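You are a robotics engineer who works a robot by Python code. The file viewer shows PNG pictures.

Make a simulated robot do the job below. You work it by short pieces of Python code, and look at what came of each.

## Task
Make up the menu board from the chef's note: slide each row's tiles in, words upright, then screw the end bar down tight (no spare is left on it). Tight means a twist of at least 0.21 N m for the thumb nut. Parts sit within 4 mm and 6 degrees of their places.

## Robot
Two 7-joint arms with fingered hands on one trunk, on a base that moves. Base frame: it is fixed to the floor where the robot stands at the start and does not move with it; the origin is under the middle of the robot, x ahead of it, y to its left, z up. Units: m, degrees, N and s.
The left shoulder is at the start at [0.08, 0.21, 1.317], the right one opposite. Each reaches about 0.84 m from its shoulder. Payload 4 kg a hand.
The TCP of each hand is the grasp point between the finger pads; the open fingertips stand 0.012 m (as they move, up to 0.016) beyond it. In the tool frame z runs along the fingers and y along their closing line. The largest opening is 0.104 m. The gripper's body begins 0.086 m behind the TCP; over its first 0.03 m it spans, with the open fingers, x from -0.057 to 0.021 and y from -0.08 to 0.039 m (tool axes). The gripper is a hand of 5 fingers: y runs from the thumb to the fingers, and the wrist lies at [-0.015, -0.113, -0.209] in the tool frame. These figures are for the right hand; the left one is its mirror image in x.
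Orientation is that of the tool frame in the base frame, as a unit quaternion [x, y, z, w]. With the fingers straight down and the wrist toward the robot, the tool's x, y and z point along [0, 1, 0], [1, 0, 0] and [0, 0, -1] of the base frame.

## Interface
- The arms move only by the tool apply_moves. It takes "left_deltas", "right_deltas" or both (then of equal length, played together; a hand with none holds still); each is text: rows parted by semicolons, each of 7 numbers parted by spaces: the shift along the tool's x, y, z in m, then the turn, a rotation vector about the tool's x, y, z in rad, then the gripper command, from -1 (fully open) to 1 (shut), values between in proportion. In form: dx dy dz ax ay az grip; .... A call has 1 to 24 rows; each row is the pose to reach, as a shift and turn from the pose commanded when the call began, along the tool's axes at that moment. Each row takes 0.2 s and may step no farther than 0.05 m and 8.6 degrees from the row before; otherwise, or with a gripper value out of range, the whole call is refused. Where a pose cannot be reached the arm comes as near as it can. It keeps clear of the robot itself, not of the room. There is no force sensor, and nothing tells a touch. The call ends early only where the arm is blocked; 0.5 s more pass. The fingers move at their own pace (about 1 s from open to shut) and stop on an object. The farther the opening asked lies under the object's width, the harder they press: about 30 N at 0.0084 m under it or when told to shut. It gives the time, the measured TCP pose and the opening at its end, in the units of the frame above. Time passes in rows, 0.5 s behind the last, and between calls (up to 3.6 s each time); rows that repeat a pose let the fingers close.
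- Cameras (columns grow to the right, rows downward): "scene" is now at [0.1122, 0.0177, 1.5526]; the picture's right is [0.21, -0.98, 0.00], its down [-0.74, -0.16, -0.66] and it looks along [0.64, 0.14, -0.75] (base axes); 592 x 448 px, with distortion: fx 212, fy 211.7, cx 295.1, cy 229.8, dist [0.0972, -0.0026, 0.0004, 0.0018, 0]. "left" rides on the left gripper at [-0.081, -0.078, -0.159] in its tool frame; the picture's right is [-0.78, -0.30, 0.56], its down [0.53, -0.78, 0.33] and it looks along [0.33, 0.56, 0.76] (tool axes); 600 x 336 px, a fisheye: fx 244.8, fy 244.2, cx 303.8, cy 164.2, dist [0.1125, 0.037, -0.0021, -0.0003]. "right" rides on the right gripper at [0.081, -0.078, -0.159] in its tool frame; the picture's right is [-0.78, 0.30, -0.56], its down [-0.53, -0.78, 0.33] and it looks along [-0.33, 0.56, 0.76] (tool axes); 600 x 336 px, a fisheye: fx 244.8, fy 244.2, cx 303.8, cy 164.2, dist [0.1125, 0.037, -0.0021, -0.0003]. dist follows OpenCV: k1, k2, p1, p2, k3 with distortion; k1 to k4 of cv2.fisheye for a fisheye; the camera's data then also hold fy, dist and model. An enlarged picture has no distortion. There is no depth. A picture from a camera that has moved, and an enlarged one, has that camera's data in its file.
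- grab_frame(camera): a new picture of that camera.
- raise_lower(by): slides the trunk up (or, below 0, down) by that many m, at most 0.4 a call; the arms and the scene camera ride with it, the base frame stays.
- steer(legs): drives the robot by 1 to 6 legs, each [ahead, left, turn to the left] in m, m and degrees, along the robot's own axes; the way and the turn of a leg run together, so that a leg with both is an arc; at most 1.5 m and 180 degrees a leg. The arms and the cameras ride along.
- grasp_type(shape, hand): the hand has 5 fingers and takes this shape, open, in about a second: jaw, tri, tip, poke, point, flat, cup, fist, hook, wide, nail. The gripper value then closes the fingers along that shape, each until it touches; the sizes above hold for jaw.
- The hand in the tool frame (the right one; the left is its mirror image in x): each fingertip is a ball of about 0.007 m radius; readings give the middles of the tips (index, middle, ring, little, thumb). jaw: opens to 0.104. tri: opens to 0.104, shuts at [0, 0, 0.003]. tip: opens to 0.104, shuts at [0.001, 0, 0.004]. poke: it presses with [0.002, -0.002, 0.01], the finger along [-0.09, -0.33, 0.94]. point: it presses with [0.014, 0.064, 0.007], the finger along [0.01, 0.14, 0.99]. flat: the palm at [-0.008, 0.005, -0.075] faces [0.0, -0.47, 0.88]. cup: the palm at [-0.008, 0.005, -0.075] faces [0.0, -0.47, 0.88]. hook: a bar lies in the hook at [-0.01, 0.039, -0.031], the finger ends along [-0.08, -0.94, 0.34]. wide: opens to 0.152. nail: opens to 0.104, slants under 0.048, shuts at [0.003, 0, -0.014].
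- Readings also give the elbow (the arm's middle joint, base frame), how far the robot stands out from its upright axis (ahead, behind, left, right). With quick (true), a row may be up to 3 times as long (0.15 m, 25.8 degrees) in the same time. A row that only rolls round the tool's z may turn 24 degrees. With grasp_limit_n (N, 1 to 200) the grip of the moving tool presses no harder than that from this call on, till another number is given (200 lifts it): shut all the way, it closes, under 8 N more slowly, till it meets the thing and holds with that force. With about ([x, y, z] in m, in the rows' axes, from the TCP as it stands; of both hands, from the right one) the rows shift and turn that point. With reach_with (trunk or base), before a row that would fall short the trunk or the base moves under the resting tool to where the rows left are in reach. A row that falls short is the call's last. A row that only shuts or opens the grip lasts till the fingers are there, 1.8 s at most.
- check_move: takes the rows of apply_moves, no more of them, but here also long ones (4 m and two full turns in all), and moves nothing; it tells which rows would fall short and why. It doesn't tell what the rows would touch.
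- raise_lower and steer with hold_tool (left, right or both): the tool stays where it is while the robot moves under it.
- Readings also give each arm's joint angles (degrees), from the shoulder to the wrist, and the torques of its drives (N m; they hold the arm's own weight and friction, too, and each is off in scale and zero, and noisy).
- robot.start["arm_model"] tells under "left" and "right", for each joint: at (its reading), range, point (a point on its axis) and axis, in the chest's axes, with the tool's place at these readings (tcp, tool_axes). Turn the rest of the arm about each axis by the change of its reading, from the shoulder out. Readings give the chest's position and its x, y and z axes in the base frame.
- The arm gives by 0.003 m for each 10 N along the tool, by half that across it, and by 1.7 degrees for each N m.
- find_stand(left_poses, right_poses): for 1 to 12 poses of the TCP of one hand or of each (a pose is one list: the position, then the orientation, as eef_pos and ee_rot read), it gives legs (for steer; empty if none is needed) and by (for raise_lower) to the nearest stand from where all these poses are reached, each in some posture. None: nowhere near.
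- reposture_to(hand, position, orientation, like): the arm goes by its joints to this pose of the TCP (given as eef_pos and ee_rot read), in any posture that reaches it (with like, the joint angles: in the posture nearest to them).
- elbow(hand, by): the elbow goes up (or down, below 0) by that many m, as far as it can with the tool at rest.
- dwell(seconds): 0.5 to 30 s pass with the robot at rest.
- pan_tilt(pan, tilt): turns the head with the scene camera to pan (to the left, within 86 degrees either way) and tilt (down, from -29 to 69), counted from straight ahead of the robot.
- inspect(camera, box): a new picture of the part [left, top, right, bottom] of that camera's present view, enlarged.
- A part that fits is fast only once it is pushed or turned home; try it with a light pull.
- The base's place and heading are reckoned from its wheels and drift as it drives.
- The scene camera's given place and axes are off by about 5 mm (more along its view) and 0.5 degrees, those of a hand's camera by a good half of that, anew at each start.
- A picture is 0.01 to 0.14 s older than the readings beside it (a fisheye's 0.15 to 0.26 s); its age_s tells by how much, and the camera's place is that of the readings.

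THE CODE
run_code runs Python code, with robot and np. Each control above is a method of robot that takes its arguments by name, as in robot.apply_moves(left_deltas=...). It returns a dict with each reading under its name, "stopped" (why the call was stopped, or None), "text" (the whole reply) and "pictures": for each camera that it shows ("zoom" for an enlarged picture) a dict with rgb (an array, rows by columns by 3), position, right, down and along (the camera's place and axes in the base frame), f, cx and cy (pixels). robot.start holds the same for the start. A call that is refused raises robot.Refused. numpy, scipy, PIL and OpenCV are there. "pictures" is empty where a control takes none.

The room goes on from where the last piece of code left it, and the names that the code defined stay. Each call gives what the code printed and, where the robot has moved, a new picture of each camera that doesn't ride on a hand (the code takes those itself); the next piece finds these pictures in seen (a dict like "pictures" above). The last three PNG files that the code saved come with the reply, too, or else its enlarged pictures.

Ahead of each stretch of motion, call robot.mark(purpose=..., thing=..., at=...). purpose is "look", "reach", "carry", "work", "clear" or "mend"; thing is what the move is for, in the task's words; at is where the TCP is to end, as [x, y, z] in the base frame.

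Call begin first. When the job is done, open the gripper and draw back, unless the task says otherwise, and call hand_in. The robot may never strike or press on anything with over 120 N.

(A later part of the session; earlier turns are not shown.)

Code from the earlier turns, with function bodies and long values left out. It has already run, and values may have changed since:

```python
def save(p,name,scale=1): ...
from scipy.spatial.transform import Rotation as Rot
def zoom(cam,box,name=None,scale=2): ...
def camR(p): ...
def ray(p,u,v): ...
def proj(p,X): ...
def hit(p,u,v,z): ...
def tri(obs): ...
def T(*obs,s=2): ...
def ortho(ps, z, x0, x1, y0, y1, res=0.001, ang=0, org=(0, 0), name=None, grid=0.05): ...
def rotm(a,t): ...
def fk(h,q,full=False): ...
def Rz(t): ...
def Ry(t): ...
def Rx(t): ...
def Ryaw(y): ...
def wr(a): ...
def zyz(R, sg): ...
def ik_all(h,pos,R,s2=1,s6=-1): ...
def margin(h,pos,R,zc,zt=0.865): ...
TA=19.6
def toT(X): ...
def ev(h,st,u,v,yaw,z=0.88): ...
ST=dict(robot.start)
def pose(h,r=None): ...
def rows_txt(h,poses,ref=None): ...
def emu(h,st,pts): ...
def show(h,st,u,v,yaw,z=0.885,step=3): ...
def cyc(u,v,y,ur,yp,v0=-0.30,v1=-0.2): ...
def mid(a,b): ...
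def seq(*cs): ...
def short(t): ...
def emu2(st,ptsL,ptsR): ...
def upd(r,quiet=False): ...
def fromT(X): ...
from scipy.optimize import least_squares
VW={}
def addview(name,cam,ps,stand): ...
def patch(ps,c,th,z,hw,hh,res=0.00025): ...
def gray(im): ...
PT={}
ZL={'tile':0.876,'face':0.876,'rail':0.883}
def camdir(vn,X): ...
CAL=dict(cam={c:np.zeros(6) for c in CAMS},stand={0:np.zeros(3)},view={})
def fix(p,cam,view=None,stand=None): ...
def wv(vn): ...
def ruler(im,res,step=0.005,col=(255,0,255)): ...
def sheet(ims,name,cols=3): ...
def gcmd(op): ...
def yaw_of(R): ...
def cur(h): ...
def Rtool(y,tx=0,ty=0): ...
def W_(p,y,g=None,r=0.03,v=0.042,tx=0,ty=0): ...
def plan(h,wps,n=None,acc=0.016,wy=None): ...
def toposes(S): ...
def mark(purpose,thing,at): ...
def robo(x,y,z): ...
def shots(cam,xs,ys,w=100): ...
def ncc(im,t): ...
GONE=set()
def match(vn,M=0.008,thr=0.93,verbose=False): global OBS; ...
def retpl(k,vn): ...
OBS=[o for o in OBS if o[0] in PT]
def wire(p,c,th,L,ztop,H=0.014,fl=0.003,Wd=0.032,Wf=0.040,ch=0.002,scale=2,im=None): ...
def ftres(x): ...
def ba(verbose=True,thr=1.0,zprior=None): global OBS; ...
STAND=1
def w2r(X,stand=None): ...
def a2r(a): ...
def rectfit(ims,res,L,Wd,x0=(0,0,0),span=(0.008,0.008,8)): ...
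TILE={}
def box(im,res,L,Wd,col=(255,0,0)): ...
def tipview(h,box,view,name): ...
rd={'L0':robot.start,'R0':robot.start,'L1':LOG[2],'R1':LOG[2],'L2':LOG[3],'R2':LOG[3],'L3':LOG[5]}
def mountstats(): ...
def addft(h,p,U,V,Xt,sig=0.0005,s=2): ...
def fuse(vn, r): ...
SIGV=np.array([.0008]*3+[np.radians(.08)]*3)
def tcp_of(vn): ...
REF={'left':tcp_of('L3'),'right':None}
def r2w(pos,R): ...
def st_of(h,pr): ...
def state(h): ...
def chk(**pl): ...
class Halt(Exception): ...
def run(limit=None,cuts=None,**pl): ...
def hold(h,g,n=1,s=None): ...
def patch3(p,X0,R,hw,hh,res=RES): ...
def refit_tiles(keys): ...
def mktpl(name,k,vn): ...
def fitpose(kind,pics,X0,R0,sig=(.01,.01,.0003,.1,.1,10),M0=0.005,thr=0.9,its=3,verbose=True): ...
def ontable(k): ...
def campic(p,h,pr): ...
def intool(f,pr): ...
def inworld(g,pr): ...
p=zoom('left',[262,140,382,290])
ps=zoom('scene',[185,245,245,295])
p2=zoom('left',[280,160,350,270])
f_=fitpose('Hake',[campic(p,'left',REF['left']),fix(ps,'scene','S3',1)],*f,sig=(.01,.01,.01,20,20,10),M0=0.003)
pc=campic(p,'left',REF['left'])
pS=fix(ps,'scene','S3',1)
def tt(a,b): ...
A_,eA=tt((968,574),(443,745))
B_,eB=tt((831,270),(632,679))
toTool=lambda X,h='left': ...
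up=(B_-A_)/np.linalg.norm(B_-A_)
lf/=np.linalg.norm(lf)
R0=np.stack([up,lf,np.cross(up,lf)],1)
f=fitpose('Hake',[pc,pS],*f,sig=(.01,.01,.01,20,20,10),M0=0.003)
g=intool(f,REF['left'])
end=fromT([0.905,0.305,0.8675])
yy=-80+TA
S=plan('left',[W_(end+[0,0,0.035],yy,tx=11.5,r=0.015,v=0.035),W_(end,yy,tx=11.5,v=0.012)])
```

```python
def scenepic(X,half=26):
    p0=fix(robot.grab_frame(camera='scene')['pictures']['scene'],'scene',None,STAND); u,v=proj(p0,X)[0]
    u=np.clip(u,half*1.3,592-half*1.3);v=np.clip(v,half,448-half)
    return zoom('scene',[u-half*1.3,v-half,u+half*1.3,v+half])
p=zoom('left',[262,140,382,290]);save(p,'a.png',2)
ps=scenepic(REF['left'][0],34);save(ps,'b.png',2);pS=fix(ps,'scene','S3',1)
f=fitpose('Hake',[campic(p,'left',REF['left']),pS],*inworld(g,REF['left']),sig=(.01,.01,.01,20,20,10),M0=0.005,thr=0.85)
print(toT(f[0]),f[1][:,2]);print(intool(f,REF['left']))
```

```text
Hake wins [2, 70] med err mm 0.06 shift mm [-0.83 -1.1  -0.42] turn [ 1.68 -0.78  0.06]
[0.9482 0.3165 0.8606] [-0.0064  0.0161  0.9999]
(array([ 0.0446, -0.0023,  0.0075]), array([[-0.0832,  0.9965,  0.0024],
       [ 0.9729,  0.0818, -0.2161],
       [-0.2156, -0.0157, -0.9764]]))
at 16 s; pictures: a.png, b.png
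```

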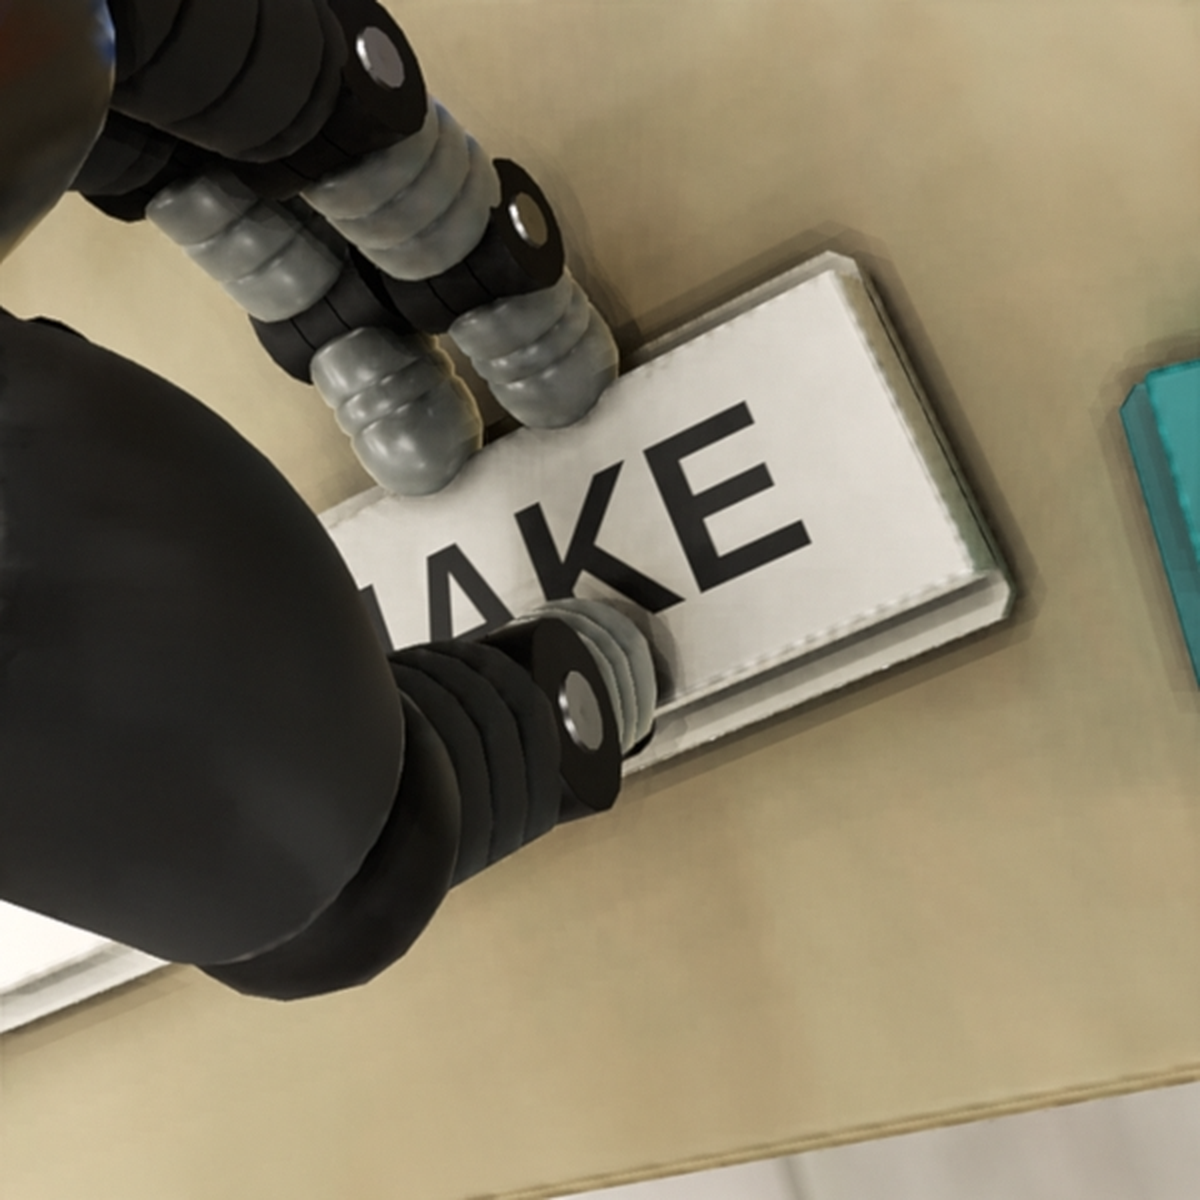

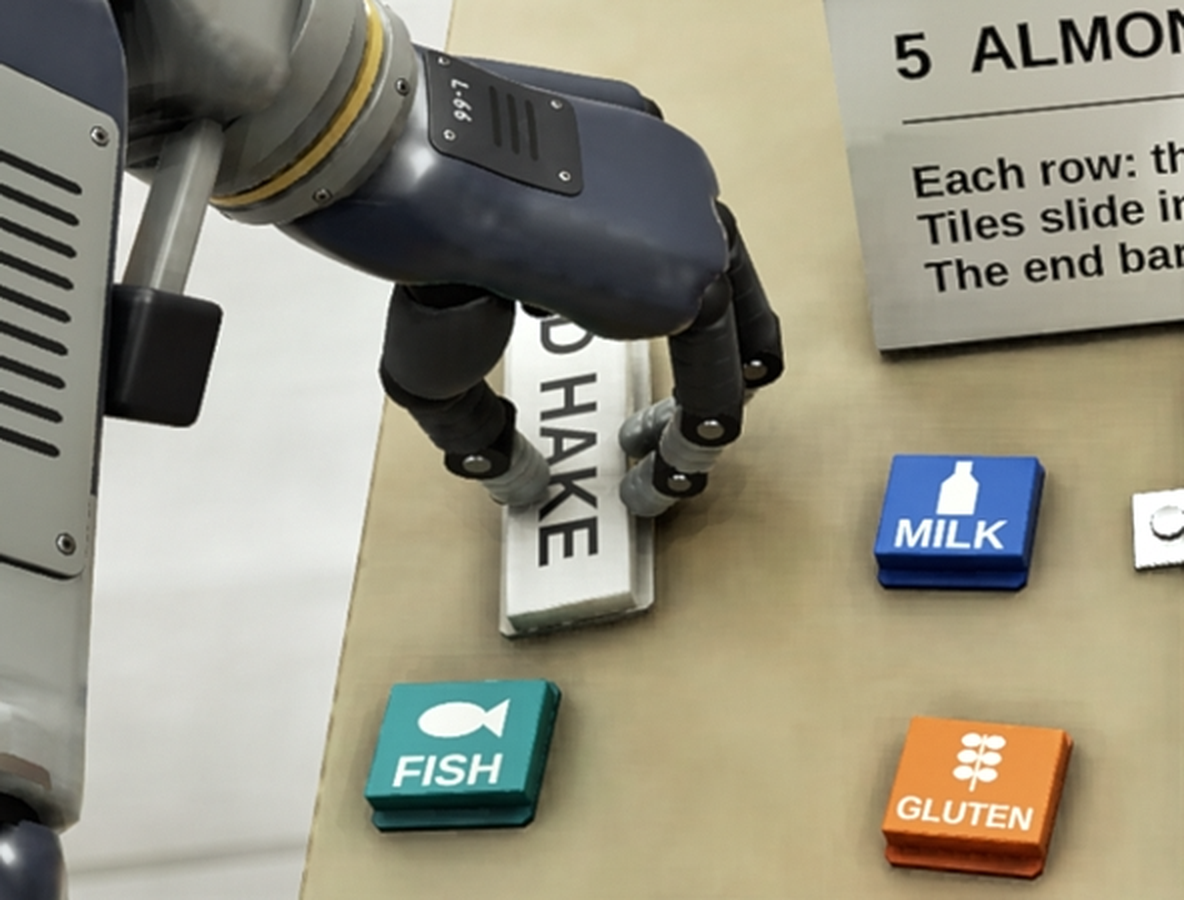

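```python
def cover(cam,pts_uv,w=110,margin=28):
    W_p,H_p=(592,448) if cam=='scene' else (600,336); wx,wy=(w,w) if cam!='scene' else (w,int(w*0.76)); boxes=[]
    pts=[q for q in pts_uv if 8<q[0]<W_p-8 and 8<q[1]<H_p-8]
    while pts:
        A=np.array(pts); best=None
        for q in A:
            for ox in (-.25,0,.25):
                for oy in (-.25,0,.25):
                    x0=np.clip(q[0]+ox*(wx-margin)-wx/2,0,W_p-wx); y0=np.clip(q[1]+oy*(wy-margin)-wy/2,0,H_p-wy)
                    k=(np.abs(A[:,0]-x0-wx/2)<=wx/2-margin*(x0>0)*(x0<W_p-wx))&(np.abs(A[:,1]-y0-wy/2)<=wy/2-margin*(y0>0)*(y0<H_p-wy))
                    if best is None or k.sum()>best[0].sum(): best=(k,x0,y0)
        if not best[0].any(): break
        boxes.append([best[1],best[2],best[1]+wx,best[2]+wy]); pts=list(A[~best[0]])
    return boxes
def live(): return [k for k,q in PT.items() if 'tpl' in q and 'xy' in q and k.rstrip('-1') not in GONE and k not in GONE]
def solveview(vn):
    v=VW[vn]; ob=[o for o in OBS if o[1]==vn]
    if not ob: return 9
    X=np.array([np.r_[PT[o[0]]['xy'],ZL[PT[o[0]]['lev']]] for o in ob]); D=np.array([o[2] for o in ob]); s=CAL['stand'][v['stand']]; Rs=Rz(s[2])
    def res(x):
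        e=CAL['cam'][v['cam']]+x; R=Rs@v['R']@Rot.from_rotvec(e[3:]).as_matrix(); p=Rs@(v['pos']+v['R']@e[:3])+np.r_[s[:2],0]
        d=(X-p)@R; return d-D*(d*D).sum(1)[:,None]
    w=np.ones(len(X)); x=np.zeros(6)
    for k in range(5):
        x=least_squares(lambda x:np.r_[(res(x)*w[:,None]).ravel()/0.0001,x/SIGV],x,x_scale=SIGV).x; e=np.linalg.norm(res(x),axis=1); w=1/np.sqrt(1+(e/max(0.00025,np.median(e)))**4)
    CAL['view'][vn]=x
    for o,ee in zip(ob,e):
        if ee>0.0006: OBS[:]=[q for q in OBS if q is not o]
    return np.median(e)*1e3
NV=[10]
def loc(h,setref=True,extra=()):
    fr=robot.grab_frame(camera=h)['pictures'][h]; pf=fix(fr,h,None,STAND)
    X=np.array([np.r_[PT[k]['xy'],ZL[PT[k]['lev']]] for k in live()]+list(extra)); X=X[np.linalg.norm(X-pf['position'],axis=1)<0.62]; X=X[(X-pf['position'])@pf['along']>0.05]
    ps=[zoom(h,b) for b in cover(h,proj(pf,X))]
    NV[0]+=1; vn=h[0].upper()+str(NV[0]); addview(vn,h,ps,STAND); rd[vn]=dict(ST); fuse(vn,ST)
    match(vn); e=solveview(vn); n=sum(o[1]==vn for o in OBS); pr=tcp_of(vn)
    d=st_of(h,pr)-st_of(h,REF[h]); print(vn,'n',n,'med %.2f'%e,'seen-ref mm',(d[:3]*1e3).round(1),'deg',d[3:6].round(2),'T',toT(pr[0]))
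    if setref and n>=3: REF[h]=pr
    return vn
def locscene():
    fr=robot.grab_frame(camera='scene')['pictures']['scene']; pf=fix(fr,'scene',None,STAND)
    X=np.array([np.r_[PT[k]['xy'],ZL[PT[k]['lev']]] for k in live()])
    ps=[zoom('scene',b) for b in cover('scene',proj(pf,X),w=98,margin=14)]
    NV[0]+=1; vn='S'+str(NV[0]); addview(vn,'scene',ps,STAND); match(vn); e=solveview(vn); print(vn,e,CAL['view'][vn]); return vn
GONE.add('Hake')
mark('mend','BAKED HAKE tile (grip it anew)',REF['left'][0])
run(left=hold('left',gcmd(0.048)));print(ST['left_fingertips'])
```

```text
left t=17.9 rows 1 read-cmd mm [-2.1 -0.5  1.1] deg [-0.24 -0.37  0.07] open 0.0479 q [ 45  35 -24  68  40 -97 -79] chest z 1.278
[[-0.0088, 0.031, 0.0045], [0.0088, 0.0297, 0.0035], [0.025, -0.0064, -0.0564], [0.0367, -0.0078, -0.062], [0.0011, -0.0319, 0.0029]]
at 18 s; pictures: scene
```

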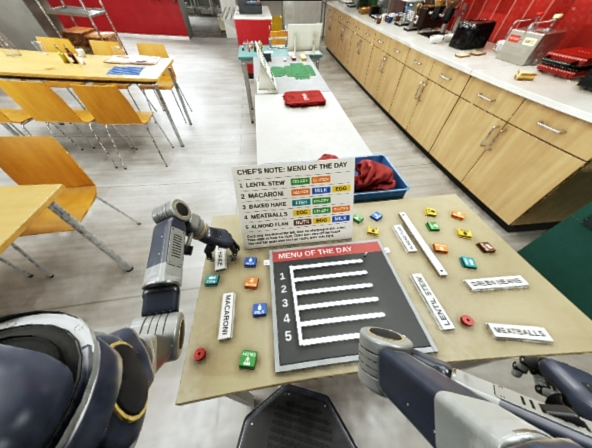

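```python
vn=loc('left'); SV=locscene()
def handpic(h,X,half=62):
    fr=campic(robot.grab_frame(camera=h)['pictures'][h],h,REF[h]); u,v=proj(fr,X)[0]; u=np.clip(u,half,600-half);v=np.clip(v,half,336-half)
    return campic(zoom(h,[u-half,v-half,u+half,v+half]),h,REF[h])
ph=handpic('left',REF['left'][0],70);save(ph,'a.png',2); pS=fix(scenepic(REF['left'][0],34),'scene',SV,STAND)
X0=np.r_[f[0][:2],ZL['tile']];R0=Rz(np.arctan2(f[1][1,0],f[1][0,0]))
fa=fitpose('Hake',[ph],X0,R0);fb=fitpose('Hake',[pS],X0,R0);fc=fitpose('Hake',[ph,pS],X0,R0,sig=(.01,.01,.003,.1,.1,10))
ba()
```

```text
L11 4 matches
L11 n 4 med 0.06 seen-ref mm [-1.4 -0.5  0.7] deg [-0.09 -0.23  0.14] T [0.9035 0.305  0.8682]
S12 39 matches
S12 0.06452865223094237 [ 0.0001  0.0001 -0.0002  0.0001 -0.0002  0.0001]
Hake wins [58] med err mm 0.03 shift mm [-1.63 -1.22  0.15] turn [0.01 0.   0.79]
Hake wins [89] med err mm 0.06 shift mm [-1.63 -1.33 -0.15] turn [-0.05 -0.05  0.76]
Hake wins [58, 89] med err mm 0.10 shift mm [-1.68 -1.17 -0.32] turn [-0.11 -0.05  0.83]
rms mm 0.059 317 ft [-0.1  0.7 -0.1 -0.1 -0.3  0.  -0.1  0.2 -0. ]
scene [-6.  -4.   3.9] [-0.03  0.02 -0.04] sd [0.7 0.5 1. ] [0.02 0.06 0.06]
left [-2.7  1.7  4.6] [-0.11 -0.22 -0.03] sd [0.4 0.4 1. ] [0.06 0.05 0.07]
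right [ 2.3 -2.5  1.1] [-0.04 -0.04  0.32] sd [0.5 0.4 1. ] [0.06 0.05 0.07]
stand {0: array([-0., -0., -0.]), 1: array([3.6, 3. , 0.5])}
{'tile': 0.8623, 'face': 0.8643, 'rail': 0.8712} [0.001 0.001 0.001]
L3 [ 0.4 -1.3 -0.9] [ 0.04  0.08 -0.04]
S3 [ 0.1  0.2 -0.1] [ 0. -0.  0.]
L11 [ 0.3 -0.4  0.5] [0.03 0.01 0.02]
S12 [ 0.   0.1 -0.1] [ 0.   -0.01  0.  ]
at 18 s; pictures: a.png
```

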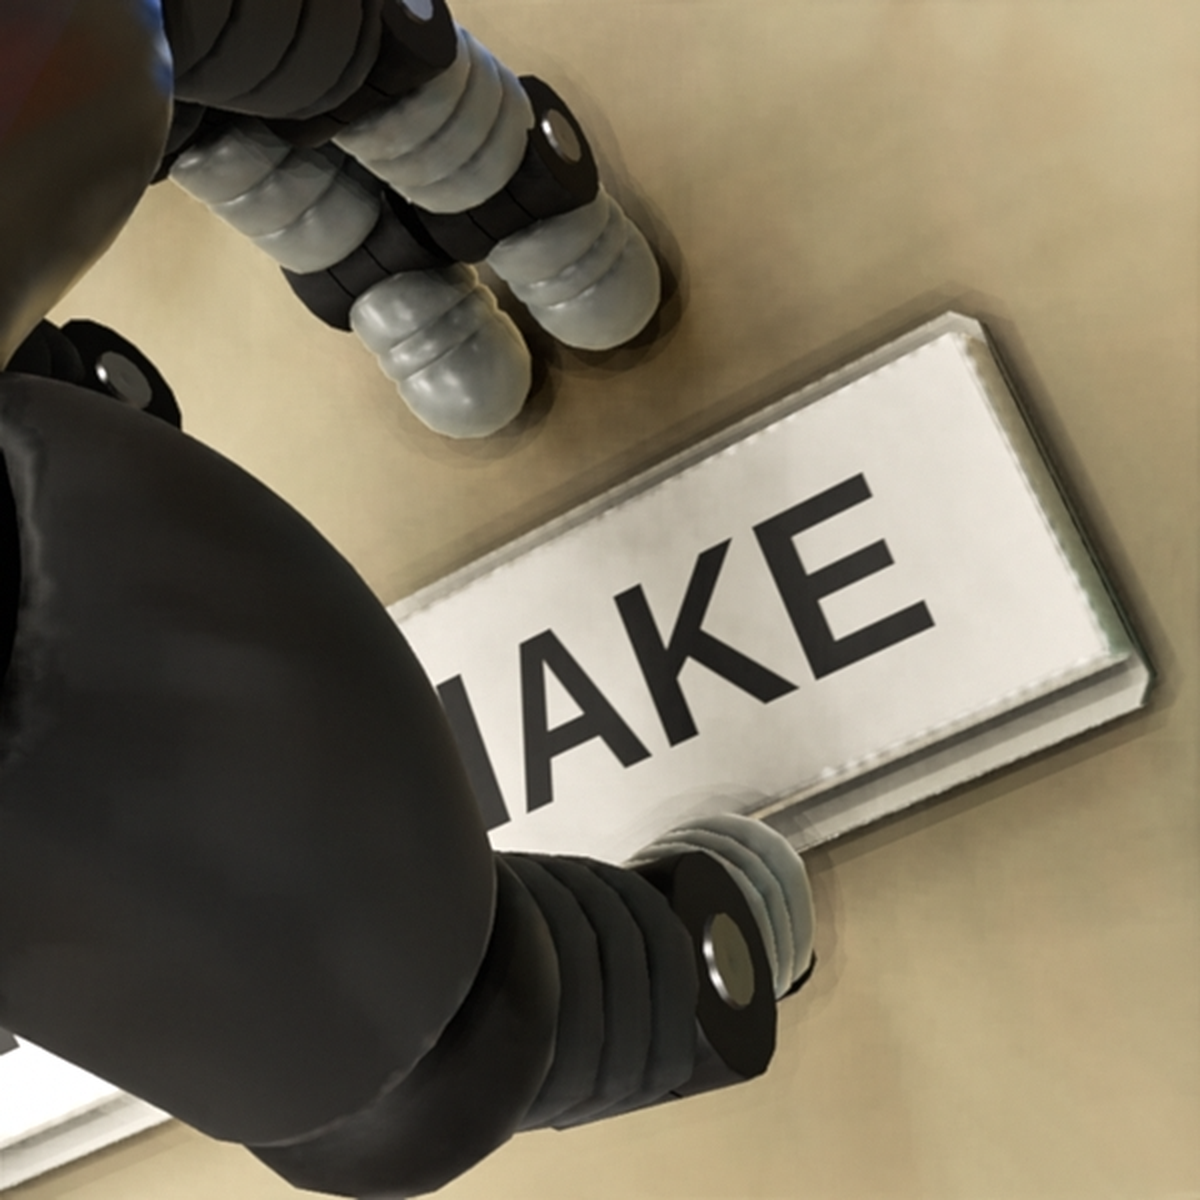

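```python
def heading(R): return np.degrees(np.arctan2(R[1,0],R[0,0]))
DZG=0.0010
tg=np.r_[fa[0][:2],ZL['tile']+DZG]+fa[1][:,1]*(-0.020)+fa[1][:,0]*0.0005; ty=heading(fa[1]); print(toT(tg),ty-TA)
mark('mend','BAKED HAKE tile (grip it anew)',tg)
S=plan('left',[W_(tg+[0,0,0.005],ty,gcmd(0.044),tx=2,r=0.004,v=0.02),W_(tg,ty,v=0.006)]);print(len(S),chk(left=S))
run(left=S);print(ST['left_fingertips'])
```

```text
[0.927  0.3154 0.8633] -83.97889542965379
6 every row is in reach
left t=19.5 rows 6 read-cmd mm [ 2.  -0.1 -0.4] deg [-0.05 -0.06 -0.25] open 0.0442 q [ 46  41 -19  53  50 -95 -92] chest z 1.278
[[-0.0095, 0.0292, 0.0034], [0.0085, 0.0285, 0.004], [0.0253, -0.0074, -0.0564], [0.0367, -0.0078, -0.062], [0.0003, -0.0301, 0.0031]]
at 20 s; pictures: scene
```

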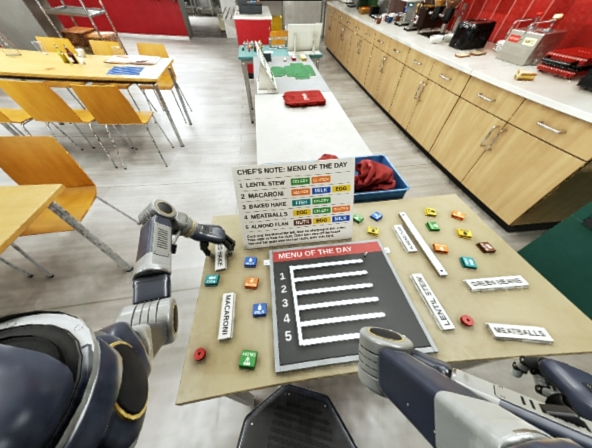

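```python
vn=loc('left');ph=handpic('left',REF['left'][0],70);save(ph,'a.png',2)
fa=fitpose('Hake',[ph],*fa);print(intool(fa,REF['left']))
```

```text
L13 5 matches
L13 n 5 med 0.10 seen-ref mm [ 1.4  0.2 -0.8] deg [-0.14  0.15 -0.35] T [0.9284 0.3151 0.8626]
Hake wins [80] med err mm 0.05 shift mm [ 0.05 -0.12 -1.04] turn [-0.06 -0.02  0.09]
(array([ 0.0186, -0.0009,  0.0011]), array([[ 0.0041,  1.    , -0.0052],
       [ 1.    , -0.0041, -0.0029],
       [-0.0029, -0.0051, -1.    ]]))
at 20 s; pictures: a.png
```

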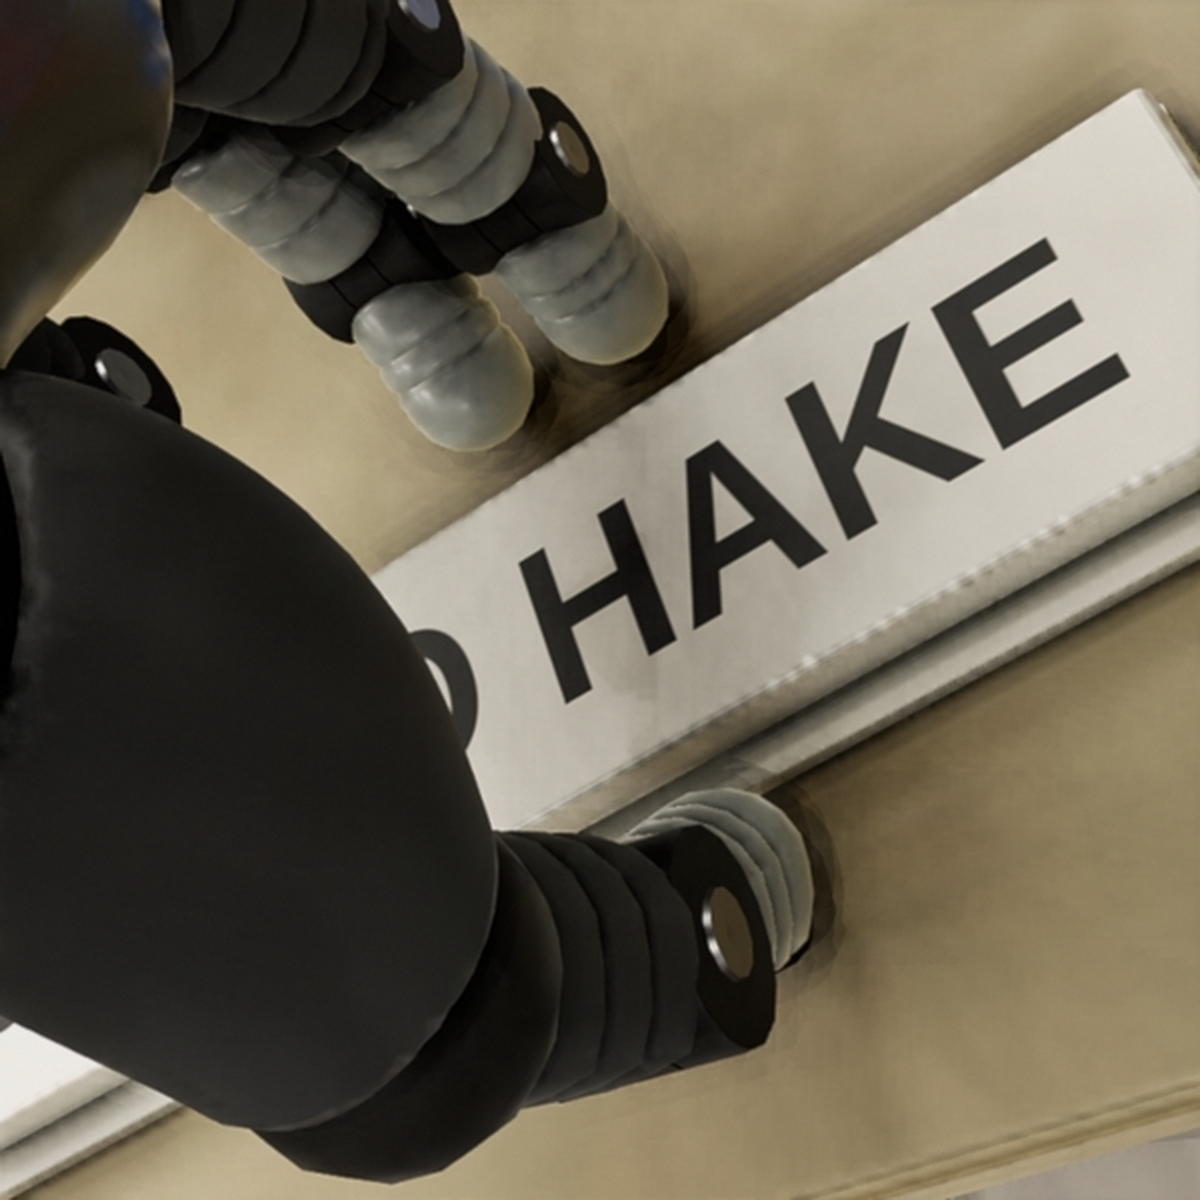

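```python
run(limit=8,left=hold('left',1.0)); print(ST['left_fingertips'])
GH=intool(fa,REF['left'])
mark('carry','BAKED HAKE tile',REF['left'][0]+[0,0,0.012])
S=plan('left',[W_(REF['left'][0]+[0,0,0.012],state('left')[3],v=0.006)])
run(left=S);print(ST['left_fingertips'])
```

```text
left t=20.8 rows 1 read-cmd mm [-1.  -0.3  1. ] deg [ 0.09 -0.1   0.12] open 0.0289 q [ 46  41 -19  53  50 -95 -92] chest z 1.278
[[-0.0091, 0.0201, 0.0033], [0.0099, 0.0201, 0.0038], [0.0253, -0.0074, -0.0564], [0.0364, -0.0072, -0.0621], [0.0003, -0.024, 0.003]]
left t=21.9 rows 3 read-cmd mm [-0.9 -0.7 -0.3] deg [-0.05 -0.03  0.11] open 0.0275 q [ 46  41 -19  56  50 -97 -91] chest z 1.278
[[-0.0093, 0.0182, 0.0037], [0.0099, 0.0201, 0.0038], [0.0255, -0.0059, -0.0645], [0.0376, -0.006, -0.0691], [-0.0004, -0.0229, 0.0032]]
at 22 s; pictures: scene
```

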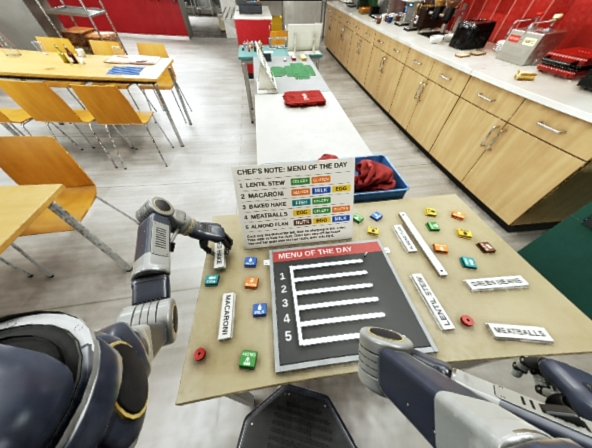

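```python
vn=loc('left');ph=handpic('left',REF['left'][0],70);save(ph,'a.png',2);pS=fix(scenepic(REF['left'][0],34),'scene',SV,STAND);save(pS,'b.png',2)
FREE=(.01,.01,.01,20,20,10)
f=fitpose('Hake',[ph,pS],*inworld(GH,REF['left']),sig=FREE,M0=0.005,thr=0.85);print(intool(f,REF['left']))
f=fitpose('Hake',[ph],*f,sig=FREE,M0=0.003);print(intool(f,REF['left']))
```

```text
L14 13 matches
L14 n 13 med 0.06 seen-ref mm [-0.8 -0.5  0.3] deg [ 0.01 -0.02  0.15] T [0.9274 0.3149 0.8749]
Hake wins [77, 107] med err mm 0.07 shift mm [-0.07  0.37 -1.08] turn [-2.07  1.17 -0.78]
(array([ 0.0189, -0.001 ,  0.0022]), array([[-0.0098,  0.9995,  0.0309],
       [ 0.9998,  0.0093,  0.0177],
       [ 0.0174,  0.0311, -0.9994]]))
Hake wins [76] med err mm 0.03 shift mm [-0.09 -0.07  0.52] turn [ 0.16  0.34 -0.06]
(array([ 0.0189, -0.0011,  0.0017]), array([[-0.0111,  0.9995,  0.0281],
       [ 0.9997,  0.0104,  0.0235],
       [ 0.0232,  0.0283, -0.9993]]))
at 22 s; pictures: a.png, b.png
```

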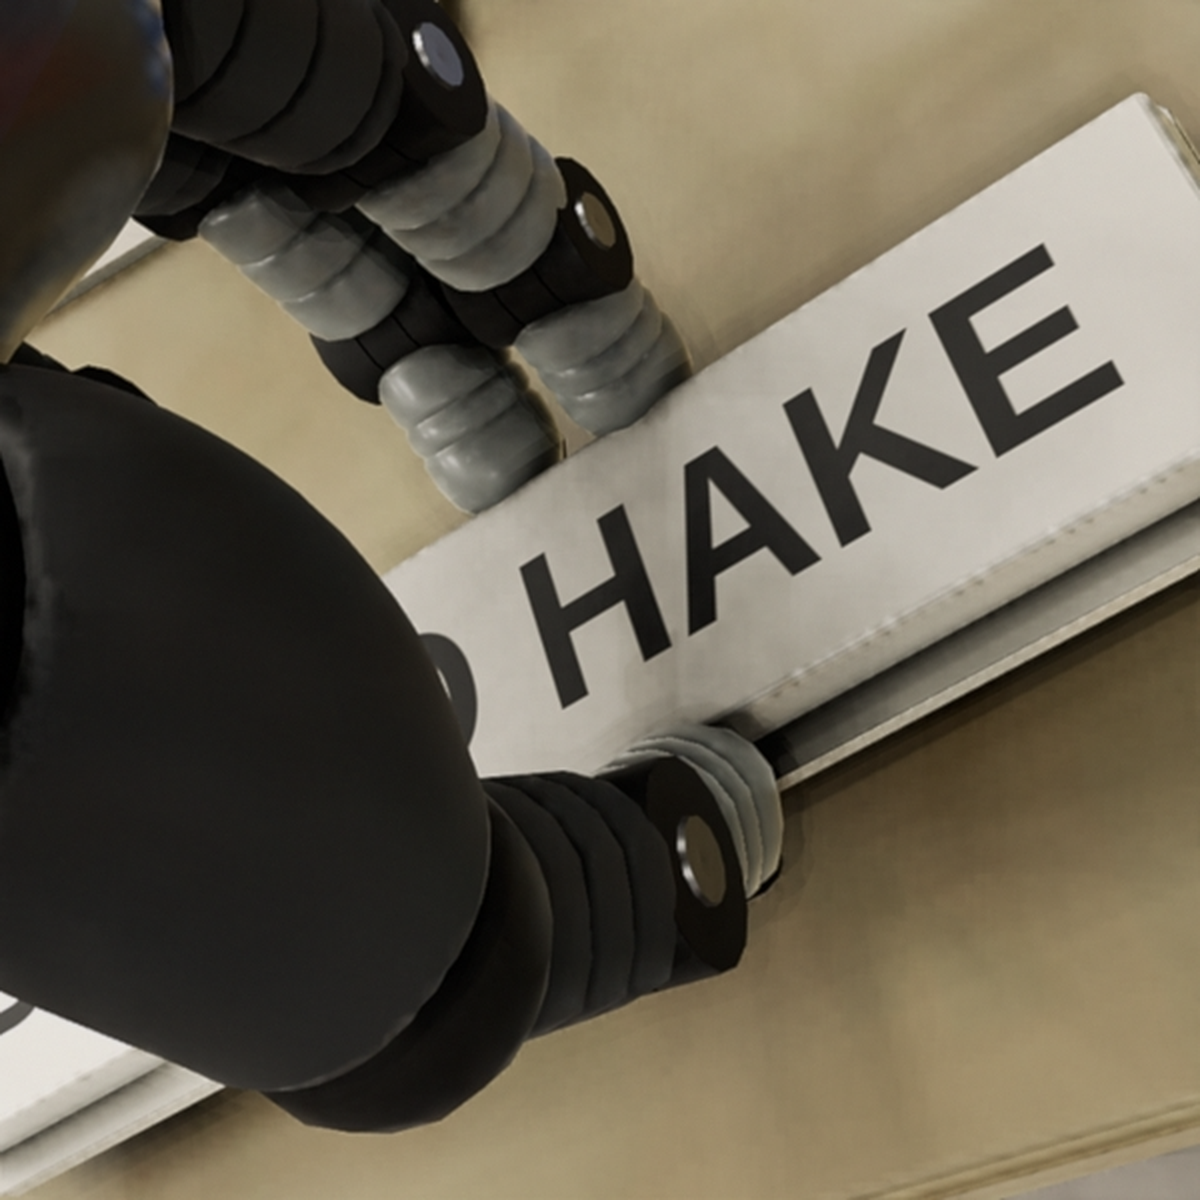

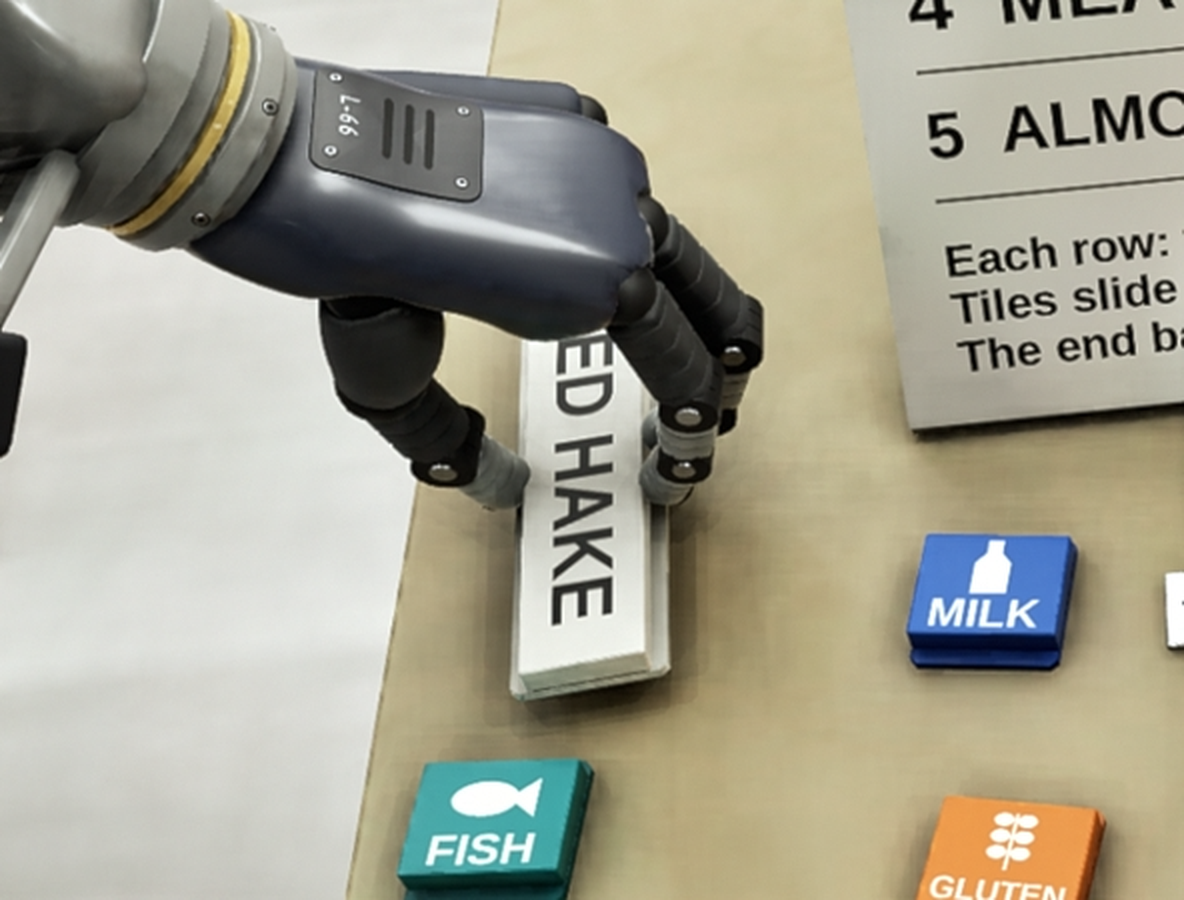

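```python
GH=intool(f,REF['left'])
refit_tiles([k for k in TILE if k!='Hake'])
ims=[ortho(wv(v),ZL['rail'],0.55,0.87,-0.31,0.09,res=0.0003,ang=TA,name=n,grid=0.02) for v,n in (('R1','a'),('R0','b'))]
def railfit(vn,z=None,vr=(-0.17,0.04)):
    res=0.0002; im=ortho(wv(vn),z or ZL['rail'],0.57,0.85,vr[0],vr[1],res=res,ang=TA); g=im.astype(np.float32).mean(2); out=[]
    for i in range(6):
        u=0.8225-0.046*i; pts=[]
        for j in range(10,g.shape[1]-10,20):
            r0=int((0.85-u)/res); pr=g[max(r0-60,0):r0+60,j-8:j+8].mean(1); o=max(r0-60,0)
            if pr.min()<1 : continue
            hi=np.percentile(pr,80); lo=np.percentile(pr,15); k=np.where(pr>(hi+lo)/2)[0]
            if hi-lo<70 or len(k)<45 or len(k)>80 or k[-1]-k[0]>len(k)+2 or k[0]==0 or k[-1]==len(pr)-1: continue
            th=(hi+lo)/2; a=k[0]-(pr[k[0]]-th)/(pr[k[0]]-pr[k[0]-1]); b=k[-1]+(pr[k[-1]]-th)/(pr[k[-1]]-pr[k[-1]+1])
            pts.append((vr[1]-(j)*res,0.85-(o+a+.5)*res,0.85-(o+b+.5)*res))
        if len(pts)>8:
            A=np.array(pts); c=np.polyfit(A[:,0]+0.17,(A[:,1]+A[:,2])/2,1); out.append((i,round(c[1],5),round(np.degrees(c[0]),2),round(np.median(A[:,1]-A[:,2]),4),len(A)))
    return out
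for v in ('R1','R0','S3','L1'): print(v,np.array(railfit(v)))
```

```text
R1 [[ 0.      0.8253  0.35    0.0125 43.    ]
 [ 1.      0.7793  0.33    0.0125 51.    ]
 [ 2.      0.7332  0.32    0.0125 52.    ]
 [ 3.      0.6871  0.35    0.0126 52.    ]
 [ 4.      0.6411  0.33    0.0129 52.    ]
 [ 5.      0.5951  0.29    0.013  52.    ]]
R0 []
S3 [[ 0.      0.8254  0.31    0.0129 21.    ]
 [ 2.      0.7332  0.31    0.0127 17.    ]
 [ 3.      0.6871  0.31    0.0127 27.    ]
 [ 4.      0.6411  0.31    0.0126 33.    ]
 [ 5.      0.5949  0.31    0.0126 33.    ]]
L1 [[ 0.      0.8254  0.31    0.0125 15.    ]
 [ 1.      0.7792  0.33    0.0125 10.    ]
 [ 2.      0.7331  0.32    0.0124 31.    ]
 [ 3.      0.6871  0.32    0.0123 19.    ]]
at 22 s; pictures: a.png, b.png
```

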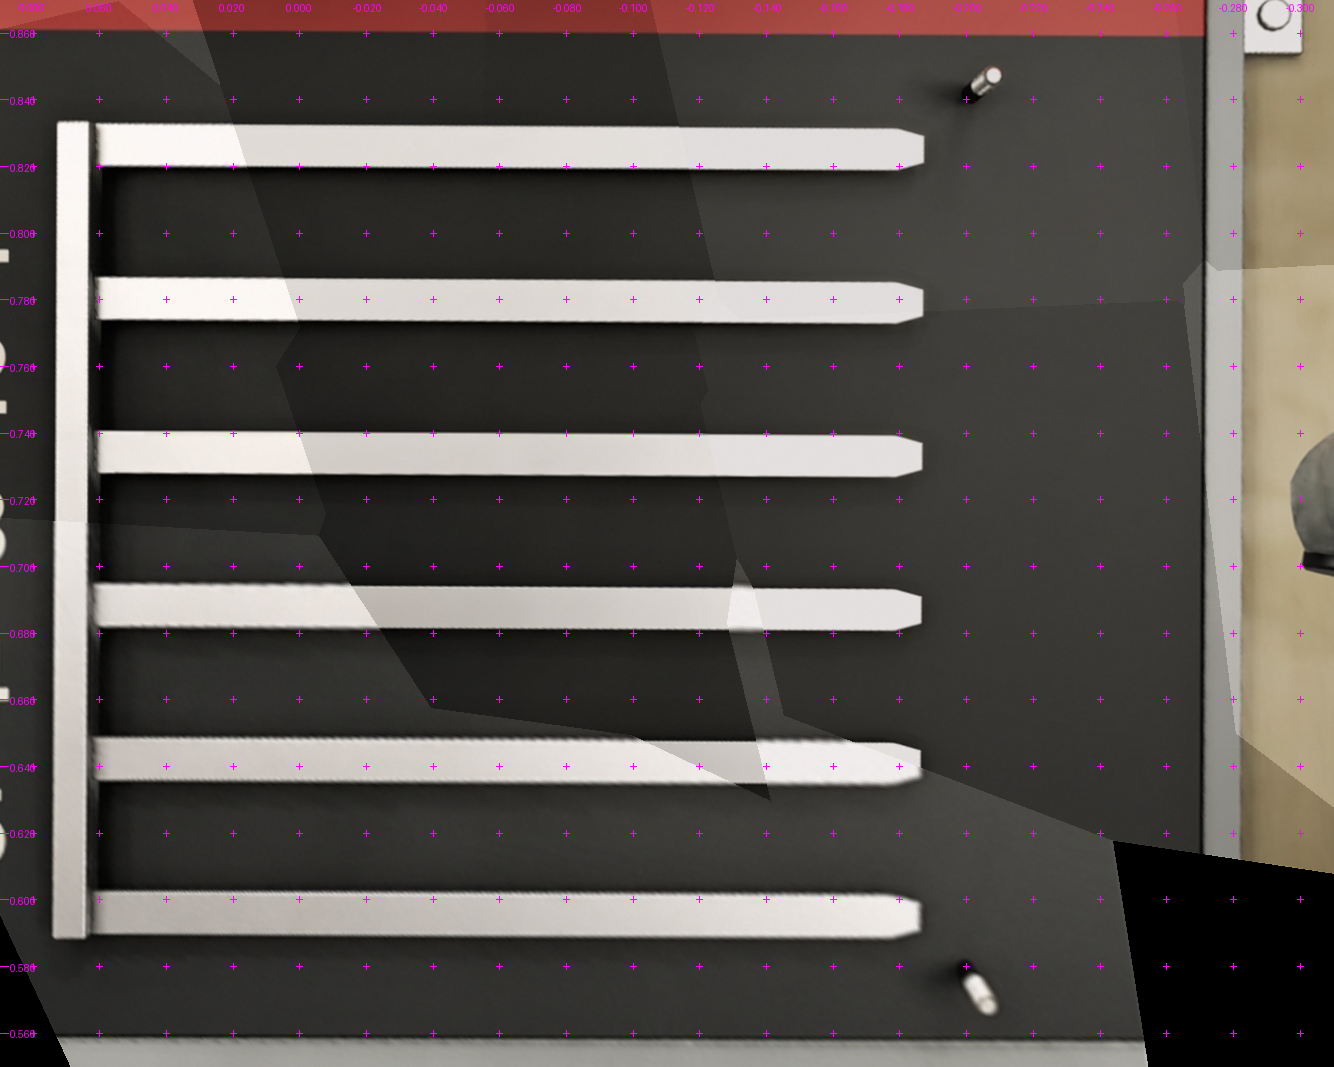

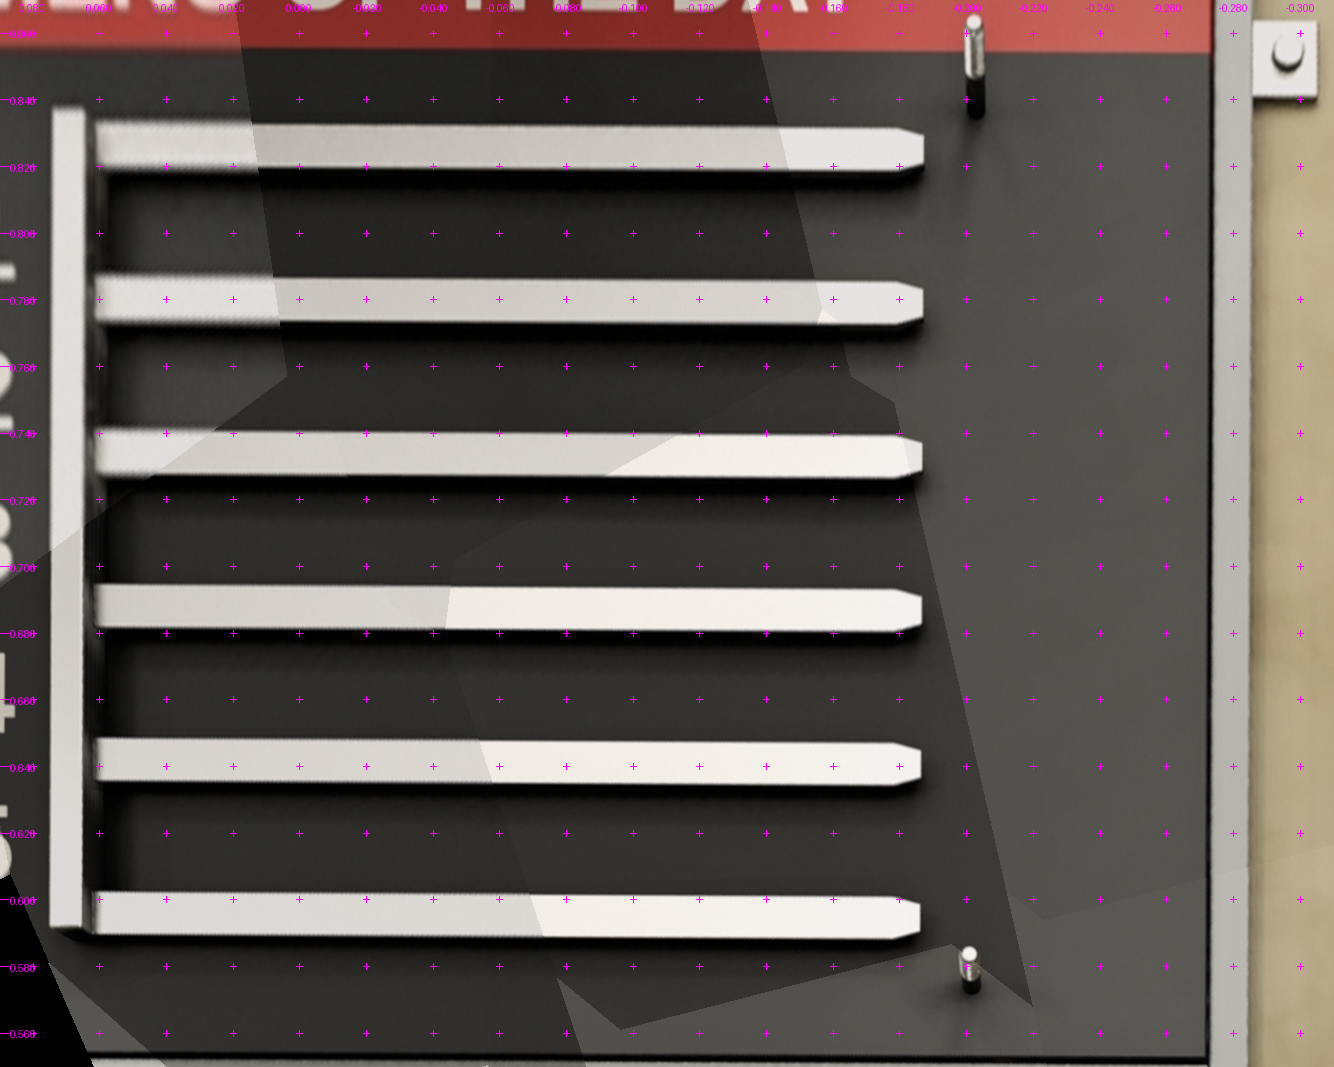

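```python
BA_=TA-0.32; BO=fromT([0.71006,-0.1866,0]); PITCH=0.04604
def fromB(a,b,z): return BO+Rz(np.radians(BA_))@np.array([a,b,0])+[0,0,z]
def toB(X): return Rz(np.radians(-BA_))@(np.array(X)-BO)
def rowa(k): return (3-k)*PITCH
def emu3(st,**pl):
    u0,v0,hd=st; rx,ry,rh=ST['robot x, y, heading']; kw={}; n=max(len(p) for p in pl.values())
    for h,pts in pl.items():
        pts=list(pts)+[pts[-1]]*(n-len(pts))
        kw[h+'_deltas']=rows_txt(h,[(np.array([rx,ry,0])+Rz(np.radians(rh-hd))@np.array([u-u0,v-v0,z]),Ryaw(y-hd+rh),0) for u,v,z,y in pts])
    r=robot.check_move(**kw); return ' | '.join(l[:190] for l in r['text'].split('\n') if 'fingertips' not in l)
def tT(k,off=0): t=TILE[k]; c=toT(np.r_[t['c'],0]+Rz(np.radians(t['th']))@np.array([0,-off,0])); return c[0],c[1],t['th']-TA
def cy(k,dy,row,v0=-0.30,v1=-0.2,off=0,wrap=0):
    u,v,th=tT(k,off); y=th+dy+wrap; ur=0.710+rowa(row); o=[(u,v,0.90,y),(u,v,0.863,y)]
    o.append(((u+ur)/2,(v+v0)/2,0.92,(y+dy)/2))
    return o+[(ur,v0,0.88,dy),(ur,v1,0.877,dy),(ur,v1,0.92,dy)]
CR=dict(Meat=cy('Meat',0,4,-0.28,off=.02),EggB=cy('EggB',90,4,-0.3,-0.17),CelB=cy('CelB',90,4,-0.25,-0.17),GluB=cy('GluB',180,4,-0.23,wrap=-360),
Flan=cy('Flan',0,5,-0.28,off=.0),Nuts=cy('Nuts',90,5,-0.3,-0.17),EggC=cy('EggC',180,5,-0.23,wrap=-360),MilkA=cy('MilkA',0,5,-0.24),
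Lentil=cy('Lentil',0,1,-0.31,off=.02),CelA=cy('CelA',-90,1,-0.32,-0.17),GluA=cy('GluA',0,1,-0.23),EggA=cy('EggA',-90,2,-0.23),FishA=cy('FishA',90,3,-0.3,-0.17))
CL=dict(HK=[(0.78,0.2,0.94,-63),(0.71,-0.31,0.92,0),(0.71,-0.31,0.877,0),(0.71,-0.2,0.877,0),(0.71,-0.2,0.92,0)],FishB=cy('FishB',0,3,-0.3),CelC=cy('CelC',-90,3,-0.23),CelC2=cy('CelC',-180,3,-0.23),
Mac=cy('Mac',0,2,-0.28,off=.02),GluC=cy('GluC',-90,2,-0.3,-0.17),MilkC=cy('MilkC',-90,2,-0.24,-0.17))
for A in [(0.32,-0.21,2),(0.325,-0.17,0)]:
    print(A)
    for names in [('Meat','EggB','CelB','GluB'),('GluB','Flan','Nuts'),('Nuts','EggC','MilkA'),('MilkA','Lentil','CelA'),('CelA','GluA','EggA')]:
        try: print(names,emu3(A,right=seq(*[CR[n] for n in names])[:24]))
        except robot.Refused as e: print(names,e)
    pk=toT(np.array([0,0,0.])); rp=Rz(np.radians(A[2]))@np.array([0.2655,-0.372,0])+[A[0],A[1],0]
    for names in [('HK','FishB','CelC'),('HK','CelC2'),('Mac','GluC','MilkC')]:
        try: print(names,emu3(A,left=seq(*[CL[n] for n in names])[:24]))
        except robot.Refused as e: print(names,e)
```

```text
(0.32, -0.21, 2)
('Meat', 'EggB', 'CelB', 'GluB') right hand would fall short: row 3, 4, 5, 6, 7, 22, 23, 24 (row 3: joint 3 at its end (1 is at the shoulder); short by 0.123 m and 4.0 degrees; another posture of the arm reaches the last po
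('GluB', 'Flan', 'Nuts') every row is in reach
('Nuts', 'EggC', 'MilkA') every row is in reach
('MilkA', 'Lentil', 'CelA') right hand would fall short: row 9, 10, 11, 12, 13, 14, 15, 16 (row 9: joint 1 at its end (1 is at the shoulder); short by 0.004 m and 2.0 degrees; another posture of the arm reaches the las
('CelA', 'GluA', 'EggA') every row is in reach
('HK', 'FishB', 'CelC') left hand would fall short: row 3, 4, 9, 10 (row 3: the arm would meet the other arm; short by 0.042 m and 0.0 degrees; another posture of the arm reaches the last pose; with reach_with the 
('HK', 'CelC2') left hand would fall short: row 3, 4 (row 3: the arm would meet the other arm; short by 0.042 m and 0.0 degrees; another posture of the arm reaches the last pose; with reach_with the robot l
('Mac', 'GluC', 'MilkC') every row is in reach
(0.325, -0.17, 0)
('Meat', 'EggB', 'CelB', 'GluB') right hand would fall short: row 5, 6, 7, 22, 23, 24 (row 5: the arm would meet the robot's body; short by 0.077 m and 0.0 degrees; another posture of the arm reaches the last pose; with rea
('GluB', 'Flan', 'Nuts') every row is in reach
('Nuts', 'EggC', 'MilkA') every row is in reach
('MilkA', 'Lentil', 'CelA') right hand would fall short: row 10, 11, 12, 13, 14, 15, 16 (row 10: joint 1 at its end (1 is at the shoulder); short by 0.037 m and 23.0 degrees; another posture of the arm reaches the last
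('CelA', 'GluA', 'EggA') every row is in reach
('HK', 'FishB', 'CelC') left hand would fall short: row 2, 3, 4, 9, 10 (row 2: the arm would meet the other arm; short by 0.024 m and 3.0 degrees; another posture of the arm reaches the last pose; with reach_with t
('HK', 'CelC2') left hand would fall short: row 2, 3, 4, 9, 10, 11 (row 2: the arm would meet the other arm; short by 0.024 m and 3.0 degrees; another posture of the arm reaches the last pose; with reach_wi
('Mac', 'GluC', 'MilkC') every row is in reach
at 22 s; pictures: scene
```

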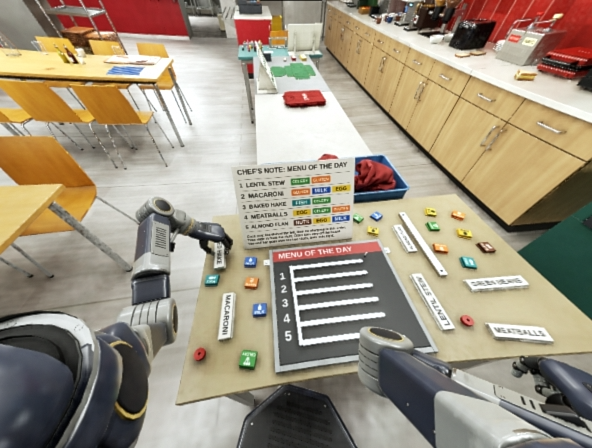

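```python
for A in [(0.255,-0.11,-10),(0.265,-0.11,0),(0.25,-0.14,-5)]:
    print(A)
    for names in [('Meat','Lentil'),('FishA','Meat')]:
        try: print(names,emu3(A,right=seq(*[CR[n] for n in names])[:24]))
        except robot.Refused as e: print(names,e)
    for names in [('HK','FishB','CelC'),('HK','CelC2'),('CelC','Mac','GluC','MilkC')]:
        try: print(names,emu3(A,left=seq(*[CL[n] for n in names])[:24]))
        except robot.Refused as e: print(names,e)
```

```text
(0.255, -0.11, -10)
('Meat', 'Lentil') every row is in reach
('FishA', 'Meat') every row is in reach
('HK', 'FishB', 'CelC') every row is in reach
('HK', 'CelC2') every row is in reach
('CelC', 'Mac', 'GluC', 'MilkC') row 23 goes too far
(0.265, -0.11, 0)
('Meat', 'Lentil') every row is in reach
('FishA', 'Meat') every row is in reach
('HK', 'FishB', 'CelC') every row is in reach
('HK', 'CelC2') left hand would fall short: row 9, 10 (row 9: joint 4 at its end (1 is at the shoulder); short by 0.017 m and 6.0 degrees; another posture of the arm reaches the last pose; with reach_with t
('CelC', 'Mac', 'GluC', 'MilkC') row 24 goes too far
(0.25, -0.14, -5)
('Meat', 'Lentil') every row is in reach
('FishA', 'Meat') every row is in reach
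('HK', 'FishB', 'CelC') every row is in reach
('HK', 'CelC2') every row is in reach
('CelC', 'Mac', 'GluC', 'MilkC') row 24 goes too far
at 22 s; pictures: scene
```

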